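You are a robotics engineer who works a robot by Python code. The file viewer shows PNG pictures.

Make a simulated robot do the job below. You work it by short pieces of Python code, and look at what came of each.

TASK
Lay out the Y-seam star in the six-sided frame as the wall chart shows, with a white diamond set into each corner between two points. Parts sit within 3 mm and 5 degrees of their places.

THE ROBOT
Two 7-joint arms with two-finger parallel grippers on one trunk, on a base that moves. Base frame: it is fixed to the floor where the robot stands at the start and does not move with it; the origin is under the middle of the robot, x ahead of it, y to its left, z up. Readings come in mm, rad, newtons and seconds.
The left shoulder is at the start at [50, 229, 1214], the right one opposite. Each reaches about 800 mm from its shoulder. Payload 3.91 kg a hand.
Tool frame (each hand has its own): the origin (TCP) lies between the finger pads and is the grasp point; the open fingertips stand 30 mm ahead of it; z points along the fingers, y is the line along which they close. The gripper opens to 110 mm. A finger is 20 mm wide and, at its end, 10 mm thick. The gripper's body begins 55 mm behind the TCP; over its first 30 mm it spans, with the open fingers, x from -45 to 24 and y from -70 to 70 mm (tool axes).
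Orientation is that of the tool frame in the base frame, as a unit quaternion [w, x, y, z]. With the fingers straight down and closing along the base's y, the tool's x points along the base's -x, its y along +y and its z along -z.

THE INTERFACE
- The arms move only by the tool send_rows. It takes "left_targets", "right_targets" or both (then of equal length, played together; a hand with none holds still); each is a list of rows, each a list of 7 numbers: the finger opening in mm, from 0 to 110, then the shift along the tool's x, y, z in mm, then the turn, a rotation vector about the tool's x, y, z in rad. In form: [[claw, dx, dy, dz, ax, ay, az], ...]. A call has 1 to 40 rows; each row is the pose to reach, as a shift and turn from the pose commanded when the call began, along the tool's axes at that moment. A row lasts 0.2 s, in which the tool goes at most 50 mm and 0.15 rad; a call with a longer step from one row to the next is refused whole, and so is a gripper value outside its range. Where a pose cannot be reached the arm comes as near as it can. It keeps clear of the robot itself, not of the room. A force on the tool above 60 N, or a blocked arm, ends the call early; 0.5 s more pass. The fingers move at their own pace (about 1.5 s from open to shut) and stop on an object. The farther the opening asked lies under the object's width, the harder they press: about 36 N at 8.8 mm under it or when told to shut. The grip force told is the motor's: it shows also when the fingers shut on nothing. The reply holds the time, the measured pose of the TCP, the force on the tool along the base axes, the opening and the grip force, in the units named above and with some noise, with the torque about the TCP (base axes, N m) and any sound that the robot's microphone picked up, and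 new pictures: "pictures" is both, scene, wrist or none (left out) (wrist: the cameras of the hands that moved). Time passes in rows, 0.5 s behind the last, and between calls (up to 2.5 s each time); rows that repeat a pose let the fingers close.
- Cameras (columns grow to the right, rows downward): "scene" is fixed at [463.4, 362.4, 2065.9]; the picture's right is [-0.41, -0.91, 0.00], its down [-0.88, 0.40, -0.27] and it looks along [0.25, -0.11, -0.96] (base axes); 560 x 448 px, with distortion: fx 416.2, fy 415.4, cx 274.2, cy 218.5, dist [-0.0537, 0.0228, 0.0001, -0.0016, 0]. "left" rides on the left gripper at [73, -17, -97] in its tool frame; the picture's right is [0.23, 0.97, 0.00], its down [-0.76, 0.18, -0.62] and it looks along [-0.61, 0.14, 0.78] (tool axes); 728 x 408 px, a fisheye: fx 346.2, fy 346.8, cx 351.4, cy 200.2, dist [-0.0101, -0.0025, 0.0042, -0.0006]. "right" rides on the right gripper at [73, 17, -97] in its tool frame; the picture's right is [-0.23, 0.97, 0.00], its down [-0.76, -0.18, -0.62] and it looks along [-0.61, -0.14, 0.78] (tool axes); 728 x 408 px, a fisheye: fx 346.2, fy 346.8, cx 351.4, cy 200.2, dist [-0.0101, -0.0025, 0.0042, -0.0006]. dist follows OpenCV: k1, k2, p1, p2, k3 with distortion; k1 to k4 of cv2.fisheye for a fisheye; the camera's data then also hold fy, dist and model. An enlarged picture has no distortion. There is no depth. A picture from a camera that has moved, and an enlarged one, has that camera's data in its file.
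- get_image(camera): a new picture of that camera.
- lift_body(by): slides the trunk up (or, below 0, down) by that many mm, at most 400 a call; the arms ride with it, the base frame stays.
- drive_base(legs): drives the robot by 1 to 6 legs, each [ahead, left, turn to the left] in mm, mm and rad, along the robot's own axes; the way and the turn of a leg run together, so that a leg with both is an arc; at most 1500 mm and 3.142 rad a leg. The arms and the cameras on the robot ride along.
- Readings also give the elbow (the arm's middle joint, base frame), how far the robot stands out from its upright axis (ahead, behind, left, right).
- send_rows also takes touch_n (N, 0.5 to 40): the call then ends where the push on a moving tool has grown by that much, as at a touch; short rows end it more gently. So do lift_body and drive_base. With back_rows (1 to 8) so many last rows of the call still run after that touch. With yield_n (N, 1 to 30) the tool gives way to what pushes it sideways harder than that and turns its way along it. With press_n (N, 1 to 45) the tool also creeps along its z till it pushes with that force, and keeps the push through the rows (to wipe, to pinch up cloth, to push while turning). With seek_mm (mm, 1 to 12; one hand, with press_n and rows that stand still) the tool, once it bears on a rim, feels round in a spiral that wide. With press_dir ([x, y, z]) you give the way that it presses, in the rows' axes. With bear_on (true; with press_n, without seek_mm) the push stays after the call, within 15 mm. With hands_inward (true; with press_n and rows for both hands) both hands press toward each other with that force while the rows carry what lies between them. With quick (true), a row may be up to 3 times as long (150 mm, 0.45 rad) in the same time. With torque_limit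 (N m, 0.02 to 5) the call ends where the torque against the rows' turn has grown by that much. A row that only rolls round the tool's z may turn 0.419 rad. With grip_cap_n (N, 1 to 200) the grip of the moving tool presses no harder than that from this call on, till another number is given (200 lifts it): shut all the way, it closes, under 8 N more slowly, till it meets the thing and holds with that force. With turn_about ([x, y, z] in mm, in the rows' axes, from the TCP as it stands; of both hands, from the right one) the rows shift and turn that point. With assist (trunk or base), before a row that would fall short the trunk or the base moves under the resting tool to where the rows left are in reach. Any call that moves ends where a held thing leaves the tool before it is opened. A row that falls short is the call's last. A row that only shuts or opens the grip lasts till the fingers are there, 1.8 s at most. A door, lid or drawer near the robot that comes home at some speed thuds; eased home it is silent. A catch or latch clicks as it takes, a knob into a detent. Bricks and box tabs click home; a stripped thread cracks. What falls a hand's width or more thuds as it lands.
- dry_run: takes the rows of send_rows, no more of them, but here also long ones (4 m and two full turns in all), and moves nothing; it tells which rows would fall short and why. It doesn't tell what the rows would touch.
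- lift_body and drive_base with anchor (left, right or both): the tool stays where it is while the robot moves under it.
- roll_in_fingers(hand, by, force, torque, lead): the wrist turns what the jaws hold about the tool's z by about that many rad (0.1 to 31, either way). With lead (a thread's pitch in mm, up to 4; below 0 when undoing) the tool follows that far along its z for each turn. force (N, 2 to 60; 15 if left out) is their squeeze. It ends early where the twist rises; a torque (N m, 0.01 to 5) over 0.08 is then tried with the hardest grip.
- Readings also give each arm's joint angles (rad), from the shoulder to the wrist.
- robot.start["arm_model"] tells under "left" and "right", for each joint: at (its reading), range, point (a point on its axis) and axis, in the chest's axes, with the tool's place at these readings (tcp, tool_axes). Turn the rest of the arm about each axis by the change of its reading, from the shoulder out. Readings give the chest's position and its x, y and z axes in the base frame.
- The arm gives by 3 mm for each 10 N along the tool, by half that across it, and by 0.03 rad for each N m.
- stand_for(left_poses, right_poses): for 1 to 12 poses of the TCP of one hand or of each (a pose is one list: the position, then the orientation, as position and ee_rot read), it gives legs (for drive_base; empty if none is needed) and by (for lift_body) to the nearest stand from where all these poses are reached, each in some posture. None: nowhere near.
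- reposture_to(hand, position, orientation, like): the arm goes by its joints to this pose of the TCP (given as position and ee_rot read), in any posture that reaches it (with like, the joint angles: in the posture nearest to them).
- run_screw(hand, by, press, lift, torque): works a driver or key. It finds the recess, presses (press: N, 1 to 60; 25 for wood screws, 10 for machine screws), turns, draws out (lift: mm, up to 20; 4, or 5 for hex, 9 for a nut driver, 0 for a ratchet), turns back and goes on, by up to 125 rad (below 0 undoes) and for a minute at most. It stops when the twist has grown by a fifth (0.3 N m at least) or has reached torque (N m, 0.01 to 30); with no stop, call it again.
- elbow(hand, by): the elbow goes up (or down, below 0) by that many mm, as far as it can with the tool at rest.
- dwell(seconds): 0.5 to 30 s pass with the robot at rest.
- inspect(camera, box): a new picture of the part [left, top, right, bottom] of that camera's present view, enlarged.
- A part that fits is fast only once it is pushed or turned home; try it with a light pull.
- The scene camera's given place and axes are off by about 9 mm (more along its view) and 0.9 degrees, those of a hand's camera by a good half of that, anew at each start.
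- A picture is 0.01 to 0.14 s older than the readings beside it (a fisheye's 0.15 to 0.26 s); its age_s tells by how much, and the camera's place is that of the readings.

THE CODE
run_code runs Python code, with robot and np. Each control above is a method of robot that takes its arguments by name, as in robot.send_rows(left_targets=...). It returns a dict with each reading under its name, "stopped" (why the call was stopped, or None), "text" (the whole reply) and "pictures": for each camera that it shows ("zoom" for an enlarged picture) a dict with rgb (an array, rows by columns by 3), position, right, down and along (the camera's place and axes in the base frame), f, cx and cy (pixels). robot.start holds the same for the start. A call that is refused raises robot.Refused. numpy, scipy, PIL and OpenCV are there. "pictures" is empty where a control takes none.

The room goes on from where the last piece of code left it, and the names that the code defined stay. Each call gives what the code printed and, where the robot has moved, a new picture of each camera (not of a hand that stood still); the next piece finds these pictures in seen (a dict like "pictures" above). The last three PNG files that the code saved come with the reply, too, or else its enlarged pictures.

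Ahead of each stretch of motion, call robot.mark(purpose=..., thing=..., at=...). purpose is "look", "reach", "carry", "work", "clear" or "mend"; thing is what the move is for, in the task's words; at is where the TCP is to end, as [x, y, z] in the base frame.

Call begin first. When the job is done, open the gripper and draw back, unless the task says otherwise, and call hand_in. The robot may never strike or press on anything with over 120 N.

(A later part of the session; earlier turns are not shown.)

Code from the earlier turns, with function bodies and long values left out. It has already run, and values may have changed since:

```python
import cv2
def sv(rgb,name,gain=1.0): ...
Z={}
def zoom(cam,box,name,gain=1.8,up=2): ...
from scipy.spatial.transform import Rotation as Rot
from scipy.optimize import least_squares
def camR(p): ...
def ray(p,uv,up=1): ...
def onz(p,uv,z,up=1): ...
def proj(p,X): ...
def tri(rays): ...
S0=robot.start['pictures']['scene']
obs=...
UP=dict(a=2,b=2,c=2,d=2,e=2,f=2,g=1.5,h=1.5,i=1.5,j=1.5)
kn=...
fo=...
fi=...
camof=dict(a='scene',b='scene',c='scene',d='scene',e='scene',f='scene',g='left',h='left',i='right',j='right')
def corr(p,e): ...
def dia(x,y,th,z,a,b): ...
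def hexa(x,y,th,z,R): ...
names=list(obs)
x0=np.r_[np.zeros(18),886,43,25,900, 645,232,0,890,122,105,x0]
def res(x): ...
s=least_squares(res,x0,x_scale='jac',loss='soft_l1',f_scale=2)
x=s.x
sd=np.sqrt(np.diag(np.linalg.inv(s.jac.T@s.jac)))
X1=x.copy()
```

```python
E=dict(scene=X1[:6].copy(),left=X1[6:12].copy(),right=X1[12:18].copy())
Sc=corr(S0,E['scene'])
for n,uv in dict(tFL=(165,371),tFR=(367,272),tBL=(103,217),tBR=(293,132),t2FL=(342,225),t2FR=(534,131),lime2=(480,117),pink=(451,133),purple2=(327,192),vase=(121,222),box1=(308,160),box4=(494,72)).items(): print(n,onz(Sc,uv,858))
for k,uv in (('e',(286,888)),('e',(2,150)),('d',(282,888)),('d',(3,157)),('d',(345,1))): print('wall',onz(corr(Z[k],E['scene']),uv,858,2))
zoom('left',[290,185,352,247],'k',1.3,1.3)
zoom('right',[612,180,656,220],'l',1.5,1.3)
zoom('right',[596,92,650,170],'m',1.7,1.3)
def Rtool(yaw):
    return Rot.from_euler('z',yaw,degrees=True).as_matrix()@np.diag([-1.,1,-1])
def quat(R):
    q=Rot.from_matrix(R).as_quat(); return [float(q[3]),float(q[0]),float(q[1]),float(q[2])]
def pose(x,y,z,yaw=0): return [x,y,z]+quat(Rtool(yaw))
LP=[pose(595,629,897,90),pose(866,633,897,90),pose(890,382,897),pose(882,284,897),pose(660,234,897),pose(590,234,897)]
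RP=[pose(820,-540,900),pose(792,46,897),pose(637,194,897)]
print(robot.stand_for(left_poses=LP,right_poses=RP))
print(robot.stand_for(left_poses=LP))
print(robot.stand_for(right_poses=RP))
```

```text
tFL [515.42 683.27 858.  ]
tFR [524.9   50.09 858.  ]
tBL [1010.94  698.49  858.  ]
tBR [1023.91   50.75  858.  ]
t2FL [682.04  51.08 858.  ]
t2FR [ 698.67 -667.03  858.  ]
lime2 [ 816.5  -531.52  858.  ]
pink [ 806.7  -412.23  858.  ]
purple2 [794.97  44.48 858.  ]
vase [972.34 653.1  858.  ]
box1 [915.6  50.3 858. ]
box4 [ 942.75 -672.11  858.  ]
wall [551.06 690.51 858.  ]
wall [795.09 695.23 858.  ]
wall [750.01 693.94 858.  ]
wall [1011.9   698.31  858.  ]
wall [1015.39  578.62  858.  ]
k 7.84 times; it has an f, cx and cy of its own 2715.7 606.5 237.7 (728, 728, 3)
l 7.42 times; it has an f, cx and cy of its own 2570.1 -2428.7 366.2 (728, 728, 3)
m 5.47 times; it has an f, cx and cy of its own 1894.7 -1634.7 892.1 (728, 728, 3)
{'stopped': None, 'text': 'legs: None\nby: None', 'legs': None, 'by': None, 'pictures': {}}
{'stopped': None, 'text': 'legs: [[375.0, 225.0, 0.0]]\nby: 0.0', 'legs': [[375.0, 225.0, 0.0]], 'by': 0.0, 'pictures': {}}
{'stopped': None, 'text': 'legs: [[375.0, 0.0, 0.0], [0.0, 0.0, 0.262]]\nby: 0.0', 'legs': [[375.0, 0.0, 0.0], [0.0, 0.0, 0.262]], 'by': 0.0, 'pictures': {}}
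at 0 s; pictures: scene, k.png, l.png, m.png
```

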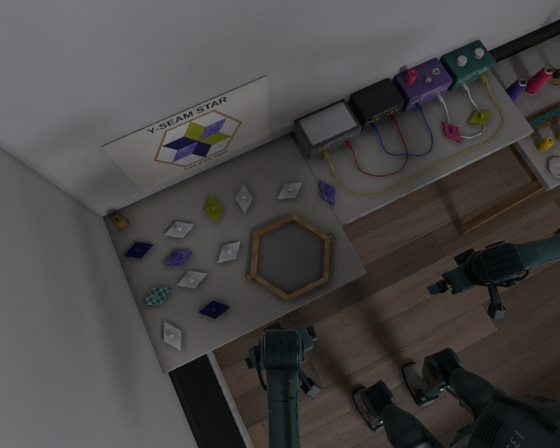

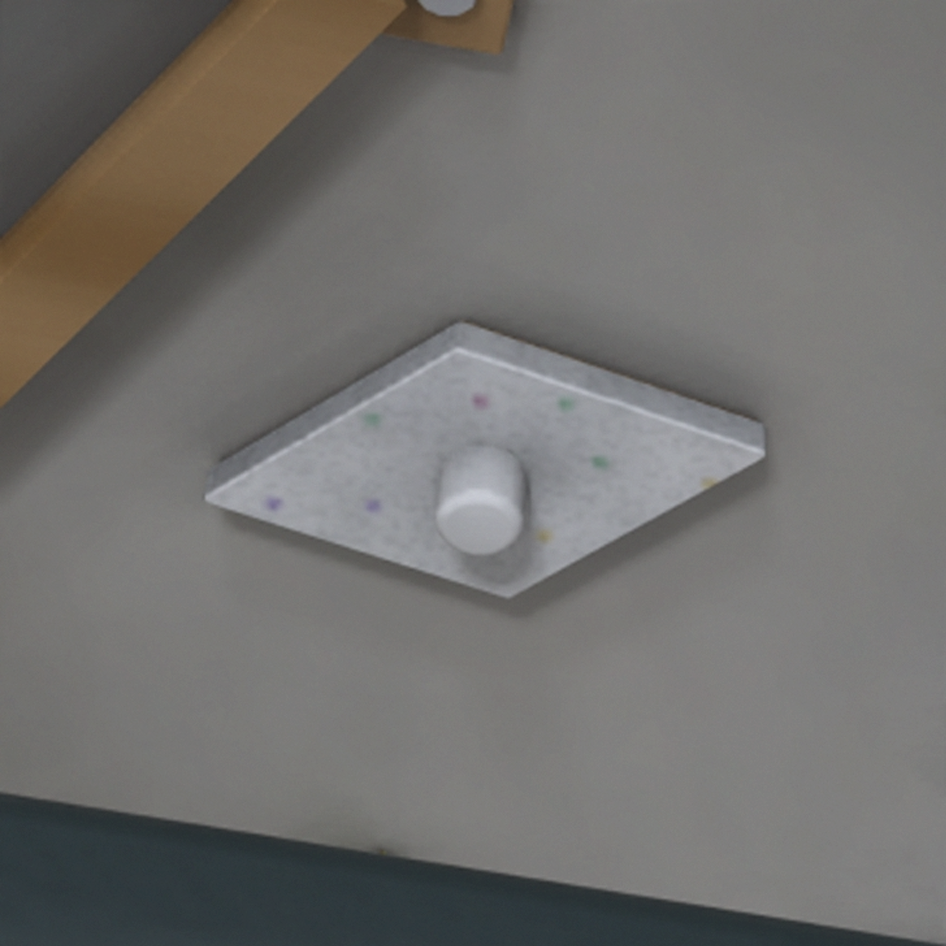

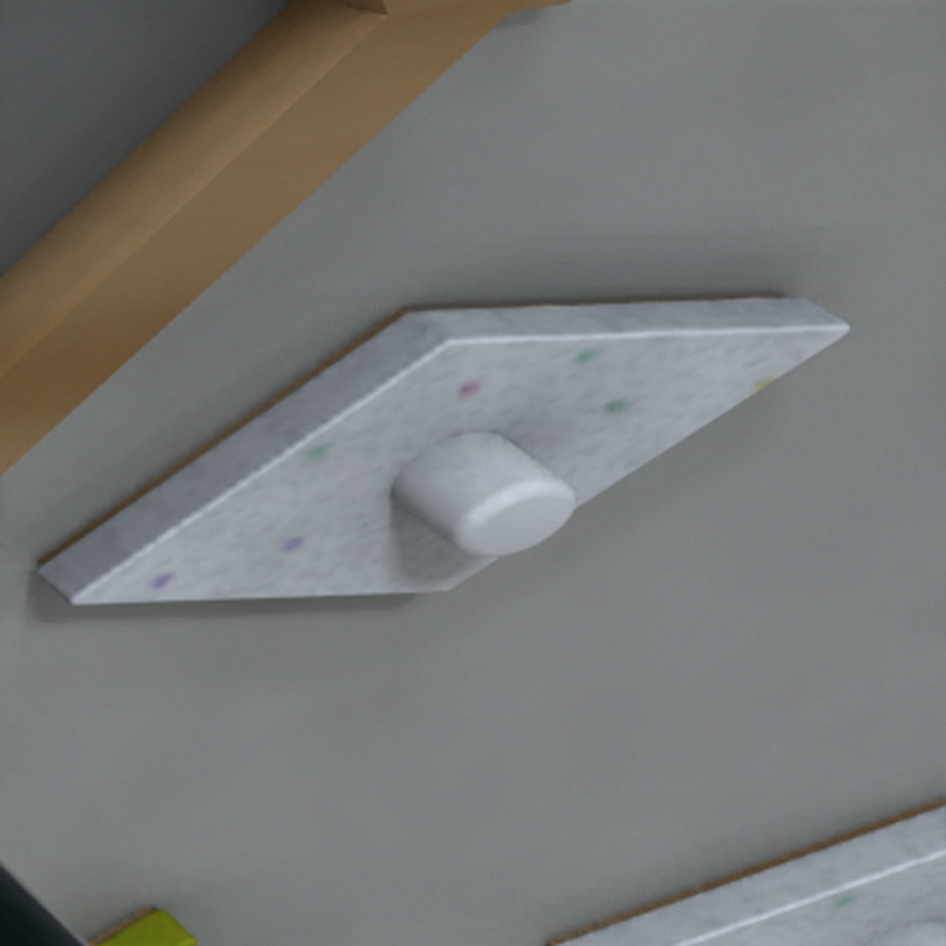

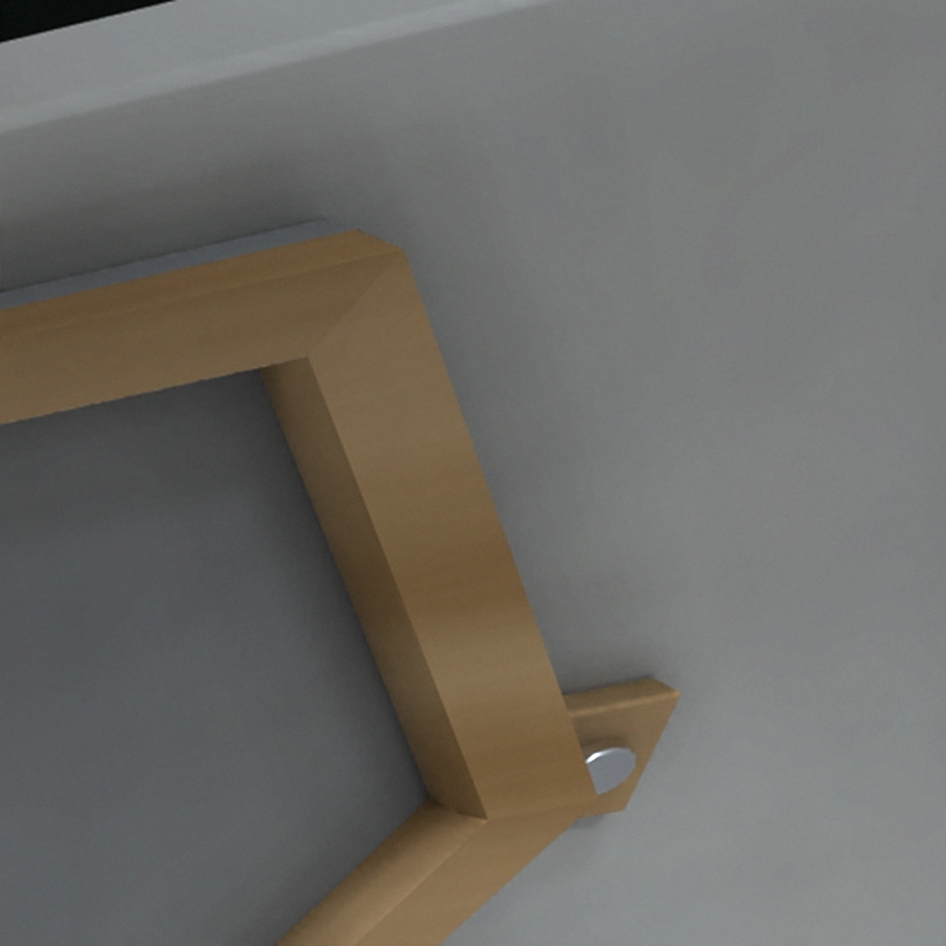

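```python
AM=robot.start['arm_model']
def fk(h,q,full=False):
    m=AM[h]; R=np.eye(3); t=np.zeros(3); pts=[];ax=[]
    for i in range(7):
        a=np.array(m['axis'][i]);a=a/np.linalg.norm(a); p=np.array(m['point'][i])
        pts.append(R@p+t); ax.append(R@a)
        Ri=Rot.from_rotvec(a*(q[i]-m['at'][i])).as_matrix()
        t=R@(p-Ri@p)+t; R=R@Ri
    P=R@np.array(m['tcp'])+t; Rt=R@np.array(m['tool_axes']).T
    return (P,Rt,np.array(pts),np.array(ax)) if full else (P,Rt)
def ik(h,q,P,Rt,it=40):
    q=np.array(q,float); rg=np.array(AM[h]['range'])
    for _ in range(it):
        p,R,pts,ax=fk(h,q,True); e=np.r_[(P-p)/300,Rot.from_matrix(Rt@R.T).as_rotvec()]
        if np.linalg.norm(e)<2e-4: break
        J=np.r_[np.cross(ax,p-pts).T/300,ax.T]
        for _2 in range(2):
            dq=J.T@np.linalg.solve(J@J.T+1e-3*np.eye(6),e)
            bad=((q<=rg[:,0]+.031)&(dq<0))|((q>=rg[:,1]-.031)&(dq>0))
            if not bad.any(): break
            J[:,bad]=0
        q=np.clip(q+dq*min(1,.2/max(np.abs(dq).max(),1e-9)),rg[:,0]+.03,rg[:,1]-.03)
    return q,np.linalg.norm(e)*300
def sim(h,q,base,way,cz=1213.4):
    Rb=Rot.from_euler('z',base[2]).as_matrix(); c=np.array([base[0],base[1],cz])
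    p,R=fk(h,q); p=Rb@p+c; R=Rb@R; y0=np.degrees(np.arctan2(-R[0,1],R[1,1])); cur=np.r_[p,y0]
    for w in way:
        w=np.array(w,float); my=-1e9
        for s in np.linspace(0,1,15)[1:]:
            u=cur+(w-cur)*s; q,e=ik(h,q,Rb.T@(u[:3]-c),Rb.T@Rtool(u[3])); el=Rb@fk(h,q,True)[2][3]+c; my=max(my,el[1])
        cur=w; print(w,'err %.1f'%e,'q',q,'elbow',el.round(),'maxy',round(my))
    return q
qL=robot.start['left_joint angles']; qR=robot.start['right_joint angles']
print('right'); sim('right',qR,(340,0,0),[(810,-528,900,0),(637,194,900,30),(792,46,897,30),(683,194,900,30)])
print('left'); sim('left',qL,(340,130,0),[(890,382,897,0),(705,234,900,0),(612,494,897,40),(614,234,900,-35),(866,633,897,90),(683,273,900,60),(595,629,897,90),(590,273,900,20)])
r=robot.dry_run(left_targets=[[110,-150,100,290,0,0,0]]); print(r)
```

```text
right
[ 810. -528.  900.    0.] err 28.2 q [ 1.55  1.2  -1.95  1.31 -1.53  1.17 -2.97] elbow [ 519. -511. 1203.] maxy -354
[637. 194. 900.  30.] err 0.1 q [ 1.3  -0.36 -1.75  1.33 -1.8   1.44 -1.94] elbow [ 662. -102. 1135.] maxy -102
[792.  46. 897.  30.] err 0.0 q [ 1.37  0.07 -1.71  1.34 -1.74  1.38 -2.37] elbow [ 694. -232. 1148.] maxy -113
[683. 194. 900.  30.] err 0.0 q [ 1.31 -0.36 -1.73  1.18 -1.77  1.42 -2.09] elbow [ 663. -102. 1138.] maxy -102
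left
[890. 382. 897.   0.] err 63.4 q [-1.12  2.54  0.53  1.58  2.05 -0.77  0.6 ] elbow [ 632.  527. 1311.] maxy 597
[705. 234. 900.   0.] err 65.9 q [-1.12  2.54  0.72  2.18  1.56 -0.81  1.42] elbow [ 633.  525. 1314.] maxy 527
[612. 494. 897.  40.] err 0.0 q [-0.55  1.96 -0.17  2.29  1.31 -0.8   1.6 ] elbow [ 466.  648. 1300.] maxy 648
[614. 234. 900. -35.] err 60.1 q [-1.12  2.54  0.69  2.42  1.35 -0.82  1.11] elbow [ 633.  525. 1313.] maxy 646
[866. 633. 897.  90.] err 33.3 q [-1.12  2.53 -0.04  1.18  2.83 -0.74  1.21] elbow [ 627.  538. 1305.] maxy 596
[683. 273. 900.  60.] err 36.1 q [-1.12  2.54  0.65  2.22  1.49 -0.79  2.51] elbow [ 633.  526. 1313.] maxy 536
[595. 629. 897.  90.] err 0.0 q [-0.18  2.04 -0.73  2.01  1.75 -0.58  1.77] elbow [ 427.  642. 1336.] maxy 648
[590. 273. 900.  20.] err 35.2 q [-1.12  2.54  0.6   2.48  1.22 -0.81  2.17] elbow [ 633.  526. 1312.] maxy 651
{'stopped': None, 'text': 'left hand would fall short: row 1 (row 1: joint 1, 2 at its end (1 is at the shoulder); short by 81.0 mm and 0.0 rad; another posture of the arm reaches the last pose; with assist the robot looks for a place from which the rows are in reach)', 'left hand would fall short': 'row 1 (row 1: joint 1, 2 at its end (1 is at the shoulder); short by 81.0 mm and 0.0 rad; another posture of the arm reaches the last pose; with assist the robot looks for a place from which the rows are in reach)', 'pictures': {}}
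at 0 s; pictures: scene
```

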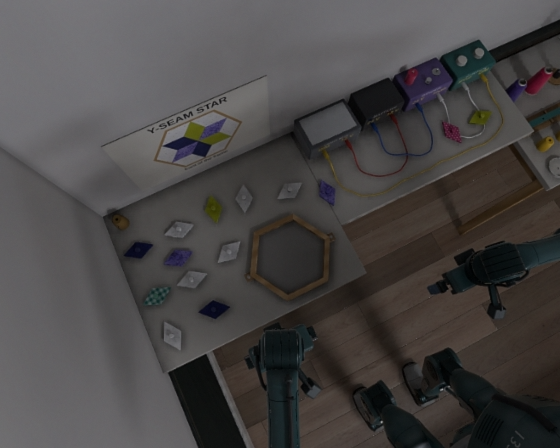

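```python
zoom('scene',[330,220,560,448],'n',2.6,2)
zoom('scene',[230,315,340,405],'o',2.8,2)
zoom('scene',[455,95,505,135],'p',1.8,2)
```

```text
n 1.89 times; it has an f, cx and cy of its own 786.5 -8.2 -3.0 (445, 560, 3)
o 4.84 times; it has an f, cx and cy of its own 2013.7 226.2 -469.1 (445, 560, 3)
p 10.66 times; it has an f, cx and cy of its own 4437.4 -1954.2 1347.6 (445, 560, 3)
at 0 s; pictures: n.png, o.png, p.png
```

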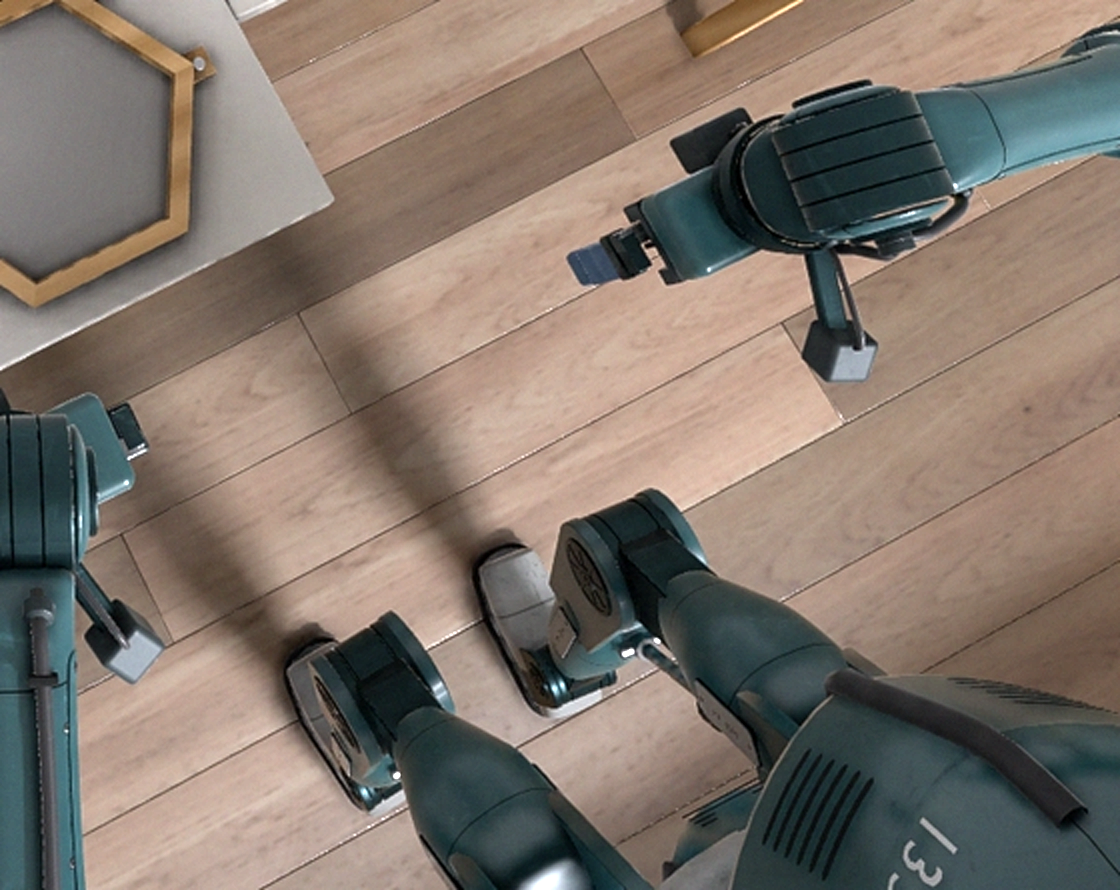

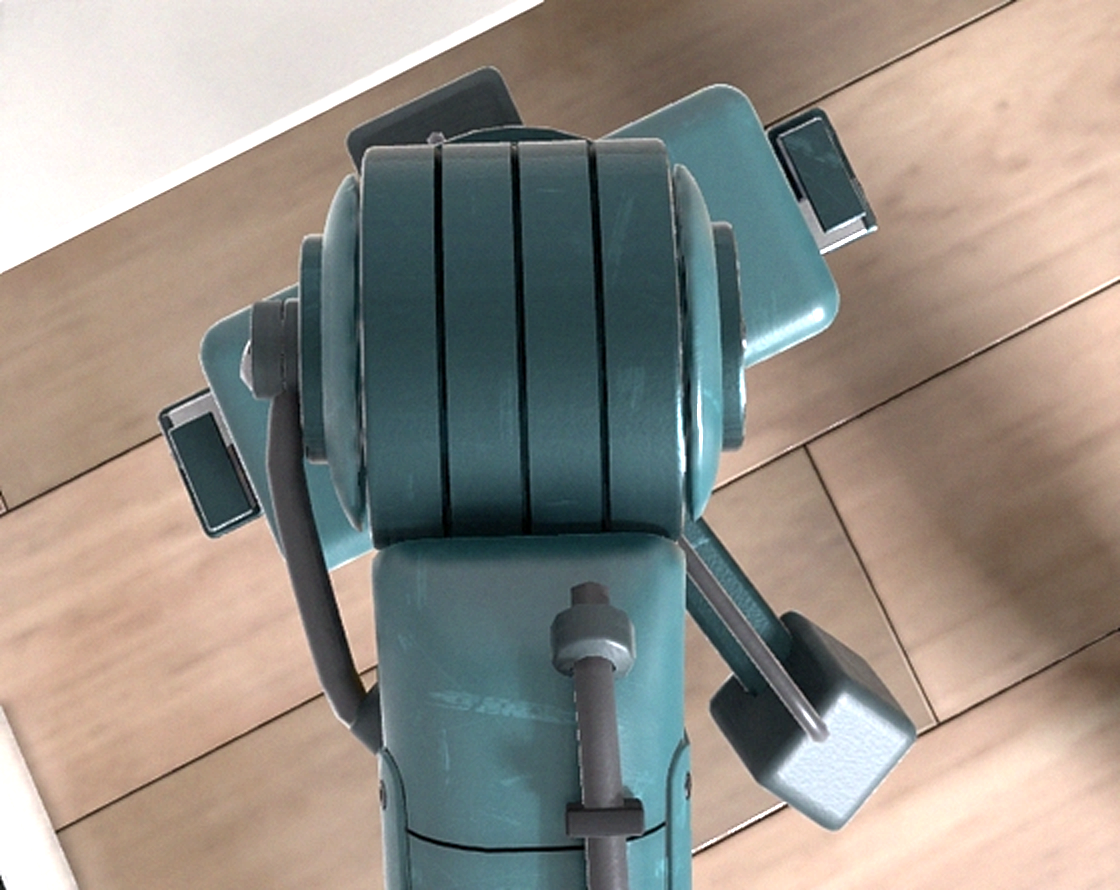

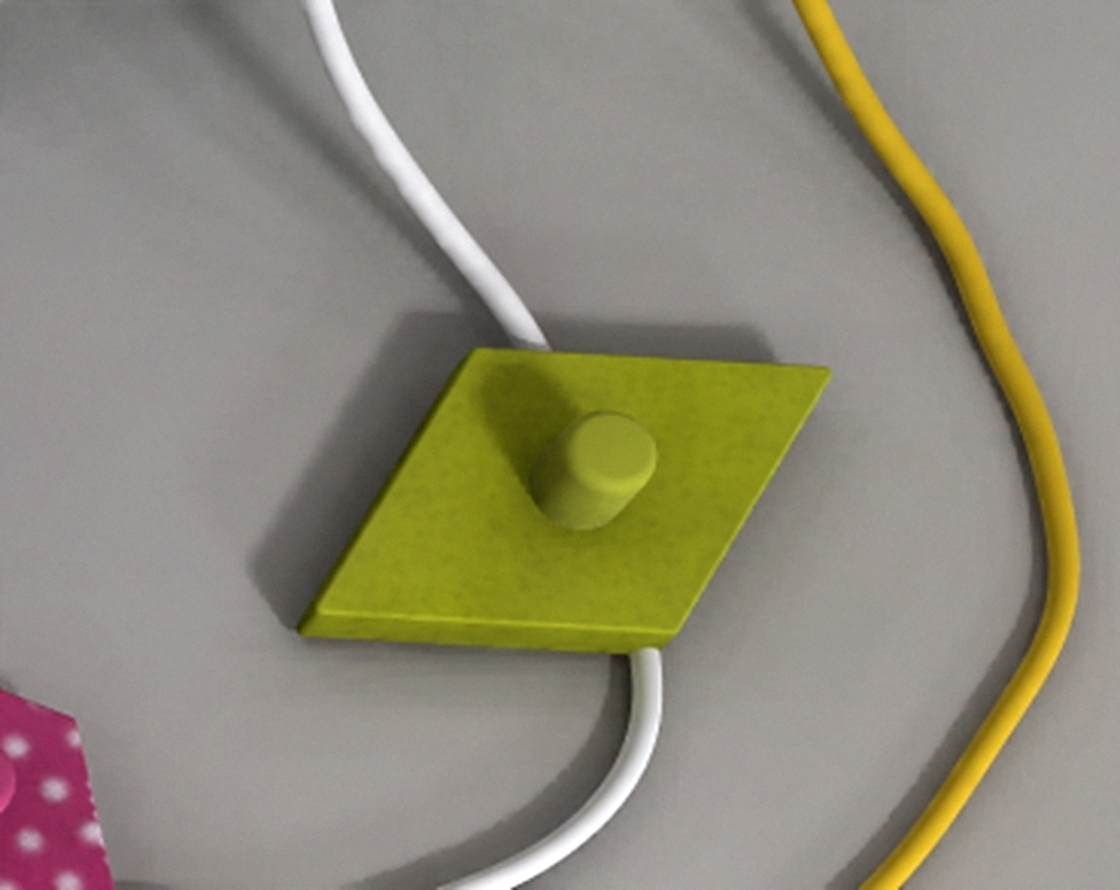

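```python
from scipy.ndimage import map_coordinates, gaussian_filter1d
def Rq(q): return Rot.from_quat([q[1],q[2],q[3],q[0]]).as_matrix()
G=dict(zt=858.,t=8.,s=53.,kr=7.,kh=13.5,fx=659.5,fy=233.65,fth=np.radians(1.19),Ro=129.15,Ri=112.1,Rb=109.,fh=14.,ff=4.)
PC={n:np.array([*X1[28+3*i:31+3*i],0.,0.,0.]) for i,n in enumerate(names)}  # x,y,th,dz,tiltx,tilty
last=dict(robot.start)
def shot(cam,regions,minf=0):
    b=robot.get_image(camera=cam)['pictures'][cam]; bc=corr(b,E[cam]); H,W=b['rgb'].shape[:2]; zs=[]
    for (x,y,z,r) in regions:
        a=np.arange(12)*np.pi/6; uv=proj(bc,np.c_[x+r*np.cos(a),y+r*np.sin(a),np.full(12,z)])
        lo=np.maximum(uv.min(0),[60 if cam!='scene' else 0,0]); hi=np.minimum(uv.max(0),[W-(80 if cam!='scene' else 0),H])
        if (hi-lo).min()<12: continue
        p=robot.inspect(camera=cam,box=[int(lo[0]),int(lo[1]),int(hi[0]),int(hi[1])])['pictures']['zoom']
        p['F']=cv2.GaussianBlur(p['rgb'],(0,0),0.8); zs.append(p)
    zs.sort(key=lambda p:-p['f'])
    S=dict(cam=cam,pos=np.array(b['position'],float),R=camR(b),zs=zs,base=b,d=np.zeros(6),obs=[])
    if cam!='scene': S.update(tp=np.array(last[cam+'_position']),tR=Rq(last[cam+'_ee_rot']),gap=last[cam+'_finger_gap'])
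    return S
def cpose(S,e=None,d=None):
    e=(E[S['cam']] if e is None else e)+(S['d'] if d is None else d)
    return S['pos']+S['R']@e[:3],S['R']@Rot.from_rotvec(e[3:]).as_matrix()
def pieceT(q,g):
    return np.array([q[0],q[1],g['zt']+g['t']+q[3]]),Rot.from_rotvec([q[4],q[5],0]).as_matrix()@Rot.from_rotvec([0,0,q[2]]).as_matrix()
def pverts(T,g):
    a=g['s']*np.sqrt(3)/2;b=g['s']/2; L=np.array([[a,0,0],[0,b,0],[-a,0,0],[0,-b,0]]); L=np.r_[L,L-[0,0,g['t']]]
    return L@T[1].T+T[0]
def fverts(g):
    z=g['zt']; f=lambda R,h: hexa(g['fx'],g['fy'],g['fth'],z+h,R)
    return np.r_[f(g['Ro'],g['fh']),f(g['Ri'],g['fh']),f(g['Rb'],g['ff']),f(g['Ro'],g['ff'])]
def pedges(V,o,bottom=True):
    out=[]
    for i in range(4):
        j=(i+1)%4; n=np.cross(V[j]-V[i],V[i]-V[i+4]); n/=np.linalg.norm(n); v=o-V[i]; c=n@v/np.linalg.norm(v)
        if c<0: out.append((i,j))
        elif bottom: out.append((i+4,j+4))
    return out
def fedges(V,o):
    out=[]
    for i in range(6):
        j=(i+1)%6; n=np.cross(V[j]-V[i],[0,0,1.])
        out.append((i,j) if n@(o-V[i])<0 else (i+18,j+18))
        n=np.cross(V[i+6]-V[i+12],V[j+6]-V[i+6])
        out.append((i+6,j+6) if n@(o-V[i+6])<0 else (i+12,j+12))
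    return out
def raybox(o,D,lo,hi):
    with np.errstate(divide='ignore',invalid='ignore'):
        t1=(np.array(lo)-o)/D;t2=(np.array(hi)-o)/D
    a=np.minimum(t1,t2).max(1);b=np.maximum(t1,t2).min(1); return (a<b)&(a<0.999)&(b>0)
def hidden(S,X,Ts=(),own=None):
    o,R=cpose(S); m=np.zeros(len(X),bool)
    if 'tp' in S:
        ot=S['tR'].T@(o-S['tp']); D=(X-o)@S['tR']; g=S['gap']/2
        for lo,hi in (([-12,g-1.5,-60],[12,g+15,32]),([-12,-g-15,-60],[12,-g+1.5,32]),([-14,g-1.5,-60],[14,g+19,0]),([-14,-g-19,-60],[14,-g+1.5,0]),([-200,-85,-130],[22,85,-49])): m|=raybox(ot,D,lo,hi)
    for T in Ts:
        ot=T[1].T@(o-T[0]); D=(X-o)@T[1]
        m|=raybox(ot,D,[-8,-8,0],[8,8,G['kh']+1])
        if T is not own:
            M=np.array([[.5,.866,0],[-.5,.866,0],[0,0,1]]); w=G['s']*.433+.2
            m|=raybox(M@ot,D@M.T,[-w,-w,-G['t']],[w,w,-.3])
    return m
def findedge(S,A,B,wmm,Ts=(),own=None,n=14,chroma=False,thr=1.0):
    o,R=cpose(S); out=[]; ts=np.linspace(.1,.9,n); X=A+(B-A)*ts[:,None]; hid=hidden(S,X,Ts,own)
    for Xi,h in zip(X,hid):
        if h: continue
        c=(Xi-o)@R; c2=(Xi+(B-A)*.01-o)@R
        if c[2]<20: continue
        u=c[:2]/c[2]; tv=c2[:2]/c2[2]-u; L=np.linalg.norm(tv)*100; tv/=np.linalg.norm(tv); nv=np.array([-tv[1],tv[0]])
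        for p in S['zs']:
            f=p['f']; uv=u*f+[p['cx'],p['cy']]; w=max(wmm*f/c[2],2.)+3; H,W=p['rgb'].shape[:2]; hl=min(L*f*.028,10)
            if min(uv[0],uv[1],W-1-uv[0],H-1-uv[1])<w+hl+1: continue
            k=np.arange(-w,w+.01,.5); l=np.linspace(-hl,hl,7)
            P=uv+k[:,None,None]*nv+l[None,:,None]*tv
            I=cv2.remap(p['F'],P[...,0].astype(np.float32),P[...,1].astype(np.float32),cv2.INTER_LINEAR).astype(float).mean(1)
            if chroma: I=I-I.mean(1,keepdims=True)*0.8
            g=np.linalg.norm(gaussian_filter1d(I,1.5,axis=0,order=1,mode='nearest'),axis=1)*2
            i=np.argmax(g[5:-5])+5
            if g[i]>thr and g[i]>=g[i-1] and g[i]>=g[i+1]:
                dd=.5*(g[i-1]-g[i+1])/(g[i-1]-2*g[i]+g[i+1]-1e-9); out.append([*(u+nv*(k[i]+dd*.5)/f),1.])
            break
    return np.array(out)
def eres(o,R,A,B,U):
    D=U@R.T; n=np.cross(D,B-A); n/=np.linalg.norm(n,axis=1)[:,None]; return n@(A-o)
def measure(S,ns,w,frame=True):
    o,R=cpose(S); S['obs']=[]; Ts={n:pieceT(PC[n],G) for n in ns}
    for n in ns:
        V=pverts(Ts[n],G)
        for i,j in pedges(V,o):
            U=findedge(S,V[i],V[j],w,list(Ts.values()),Ts[n],chroma=n[0]!='W')
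            if len(U)>2: S['obs'].append((n,i,j,U))
    if frame:
        V=fverts(G)
        for i,j in fedges(V,o):
            U=findedge(S,V[i],V[j],w,list(Ts.values()),n=20,chroma=True)
            if len(U)>2: S['obs'].append(('F',i,j,U))
def overlay(S,name,idx=None,gain=1.6,cols=3,size=480,extra=()):
    o,R=cpose(S); ims=[]
    for p in (S['zs'] if idx is None else [S['zs'][i] for i in idx]):
        sc=size/p['rgb'].shape[1]; im=cv2.resize(np.clip(p['rgb']*gain,0,255).astype(np.uint8),None,fx=sc,fy=sc,interpolation=cv2.INTER_AREA if sc<1 else cv2.INTER_CUBIC)
        px=lambda u: tuple(int(np.clip(v,-1e6,1e6)) for v in (((u*p['f']+[p['cx'],p['cy']])+.5)*sc-.5)*16)
        def line(A,B,col):
            a=(A-o)@R;b=(B-o)@R
            if a[2]>10 and b[2]>10: cv2.line(im,px(a[:2]/a[2]),px(b[:2]/b[2]),col,1,cv2.LINE_AA,4)
        for n,i,j,U in S['obs']:
            V=fverts(G) if n=='F' else pverts(pieceT(PC[n],G),G)
            line(V[i],V[i]+(V[j]-V[i])*.12,(0,255,255)); line(V[j],V[j]+(V[i]-V[j])*.12,(0,255,255))
            for u in U: cv2.circle(im,px(u[:2]),20,(255,0,0),-1,cv2.LINE_AA,4)
        for A,B in extra: line(A,B,(255,255,0))
        ims.append(im)
    cols=min(cols,len(ims))
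    while len(ims)%cols: ims.append(ims[0]*0)
    sv(np.vstack([np.hstack(ims[i:i+cols]) for i in range(0,len(ims),cols)]),name+'.png')
def fregs(r=62): return [(*v[:3],r) for v in hexa(G['fx'],G['fy'],G['fth'],G['zt']+10,100)]
def preg(n,r=55): return (PC[n][0],PC[n][1],G['zt']+G['t']+PC[n][3],r)
Ss=shot('scene',[preg(n,70) for n in names]+fregs(75)+[(812,-528,870,70)])
Sl=shot('left',[preg(n) for n in ('N1','W2','W4','P1','W1')]+fregs())
Sr=shot('right',[preg(n) for n in ('W4','P2')]+fregs())
Ss['ns']=names; Sl['ns']=['N1','W2','W4','P1']; Sr['ns']=['W4','P2']
SH=[Ss,Sl,Sr]
def bundle(SH,gk,verbose=True):
    ns=sorted({ob[0] for S in SH for ob in S['obs']}-{'F'}); cams=['scene','left','right']; ng=len(gk)
    x0=np.r_[np.concatenate([E[c] for c in cams]),[G[k] for k in gk],np.concatenate([PC[n][:3] for n in ns]),np.concatenate([S['d'] for S in SH])]
    o2=18+ng+3*len(ns)
    def f(x):
        g=dict(G); g.update(zip(gk,x[18:18+ng])); V={'F':fverts(g)}
        for i,n in enumerate(ns): V[n]=pverts(pieceT(np.r_[x[18+ng+3*i:21+ng+3*i],PC[n][3:]],g),g)
        r=[]; pr=[]
        for k,S in enumerate(SH):
            ci=cams.index(S['cam']); d=x[o2+6*k:o2+6*k+6]; o,R=cpose(S,x[6*ci:6*ci+6],d)
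            for n,i,j,U in S['obs']:
                sg=0.12+np.linalg.norm(V[n][i]-o)*0.00015; e=eres(o,R,V[n][i],V[n][j],U)/sg
                r.append(np.sign(e)*np.sqrt(np.log1p(e*e))*np.sqrt(3/max(len(U),6)))
            pr.append(d/np.array([.25,.25,.25,.001,.001,.001]))
        pr+= [x[:6]/[5,5,9,.009,.009,.009],x[6:12]/[3,3,4,.005,.005,.005],x[12:18]/[3,3,4,.005,.005,.005]]
        return np.concatenate(r+pr+[extra_res(x)])
    s=least_squares(f,x0,x_scale='jac',max_nfev=25); x=s.x; sd=np.sqrt(np.diag(np.linalg.pinv(s.jac.T@s.jac)))
    for i,c in enumerate(cams): E[c]=x[6*i:6*i+6].copy()
    G.update(zip(gk,x[18:18+ng]))
    for i,n in enumerate(ns): PC[n][:3]=x[18+ng+3*i:21+ng+3*i]
    for k,S in enumerate(SH): S['d']=x[o2+6*k:o2+6*k+6].copy()
    if verbose:
        print('cost',round(s.cost,1),'edges',sum(len(S['obs']) for S in SH))
        for i,c in enumerate(cams): print(c,E[c][:3],np.degrees(E[c][3:]),'sd',sd[6*i:6*i+3],np.degrees(sd[6*i+3:6*i+6]))
        print({k:(round(float(G[k]),3),round(float(sd[18+i]),2)) for i,k in enumerate(gk)})
def extra_res(x): return np.zeros(0)
GK=['zt','t','s','fx','fy','fth','Ro','Ri','Rb','fh','ff']
import time; t0=time.time()
for w in (2.5,1.2,0.8):
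    for S in SH: measure(S,S['ns'],w)
    bundle(SH,GK)
print(time.time()-t0)
overlay(Ss,'a',cols=5,size=380,gain=1.9); overlay(Sl,'b',cols=4,size=440); overlay(Sr,'c',cols=4,size=440)
```

```text
cost 26.0 edges 92
scene [-1.27  1.96  2.71] [ 0.43 -0.41  0.63] sd [3.58 3.8  6.15] [0.19 0.18 0.19]
left [ 0.08  1.   -4.11] [ 0.24  0.41 -0.26] sd [2.41 2.12 2.77] [0.09 0.15 0.16]
right [-0.34 -0.34  3.96] [ 0.38 -0.58  0.01] sd [2.62 2.22 2.83] [0.12 0.15 0.15]
{'zt': (858.105, 4.63), 't': (6.776, 0.17), 's': (53.701, 0.45), 'fx': (658.443, 3.47), 'fy': (234.905, 2.35), 'fth': (0.02, 0.0), 'Ro': (129.447, 1.04), 'Ri': (112.182, 0.91), 'Rb': (110.54, 0.89), 'fh': (12.999, 0.31), 'ff': (4.17, 0.3)}
cost 21.9 edges 91
scene [-1.19  1.79  2.36] [ 0.44 -0.41  0.63] sd [3.57 3.81 6.34] [0.19 0.18 0.2 ]
left [ 0.02  0.99 -3.93] [ 0.23  0.4  -0.27] sd [2.47 2.18 2.94] [0.09 0.14 0.16]
right [-0.27 -0.41  3.79] [ 0.33 -0.63 -0.03] sd [2.65 2.35 3.02] [0.19 0.18 0.18]
{'zt': (857.662, 4.81), 't': (6.747, 0.18), 's': (53.755, 0.46), 'fx': (658.789, 3.53), 'fy': (234.73, 2.44), 'fth': (0.02, 0.0), 'Ro': (129.528, 1.06), 'Ri': (112.26, 0.93), 'Rb': (110.609, 0.9), 'fh': (13.075, 0.33), 'ff': (4.218, 0.31)}
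cost 19.4 edges 91
scene [-1.25  1.73  2.3 ] [ 0.43 -0.41  0.63] sd [3.57 3.81 6.34] [0.19 0.18 0.2 ]
left [-0.01  0.98 -3.96] [ 0.23  0.4  -0.27] sd [2.47 2.18 2.94] [0.09 0.14 0.16]
right [-0.26 -0.43  3.79] [ 0.33 -0.63 -0.03] sd [2.65 2.35 3.02] [0.19 0.18 0.18]
{'zt': (857.641, 4.81), 't': (6.749, 0.17), 's': (53.762, 0.46), 'fx': (658.794, 3.52), 'fy': (234.717, 2.44), 'fth': (0.02, 0.0), 'Ro': (129.538, 1.05), 'Ri': (112.264, 0.92), 'Rb': (110.615, 0.9), 'fh': (13.065, 0.33), 'ff': (4.215, 0.31)}
9.689325332641602
at 0 s; pictures: a.png, b.png, c.png
```

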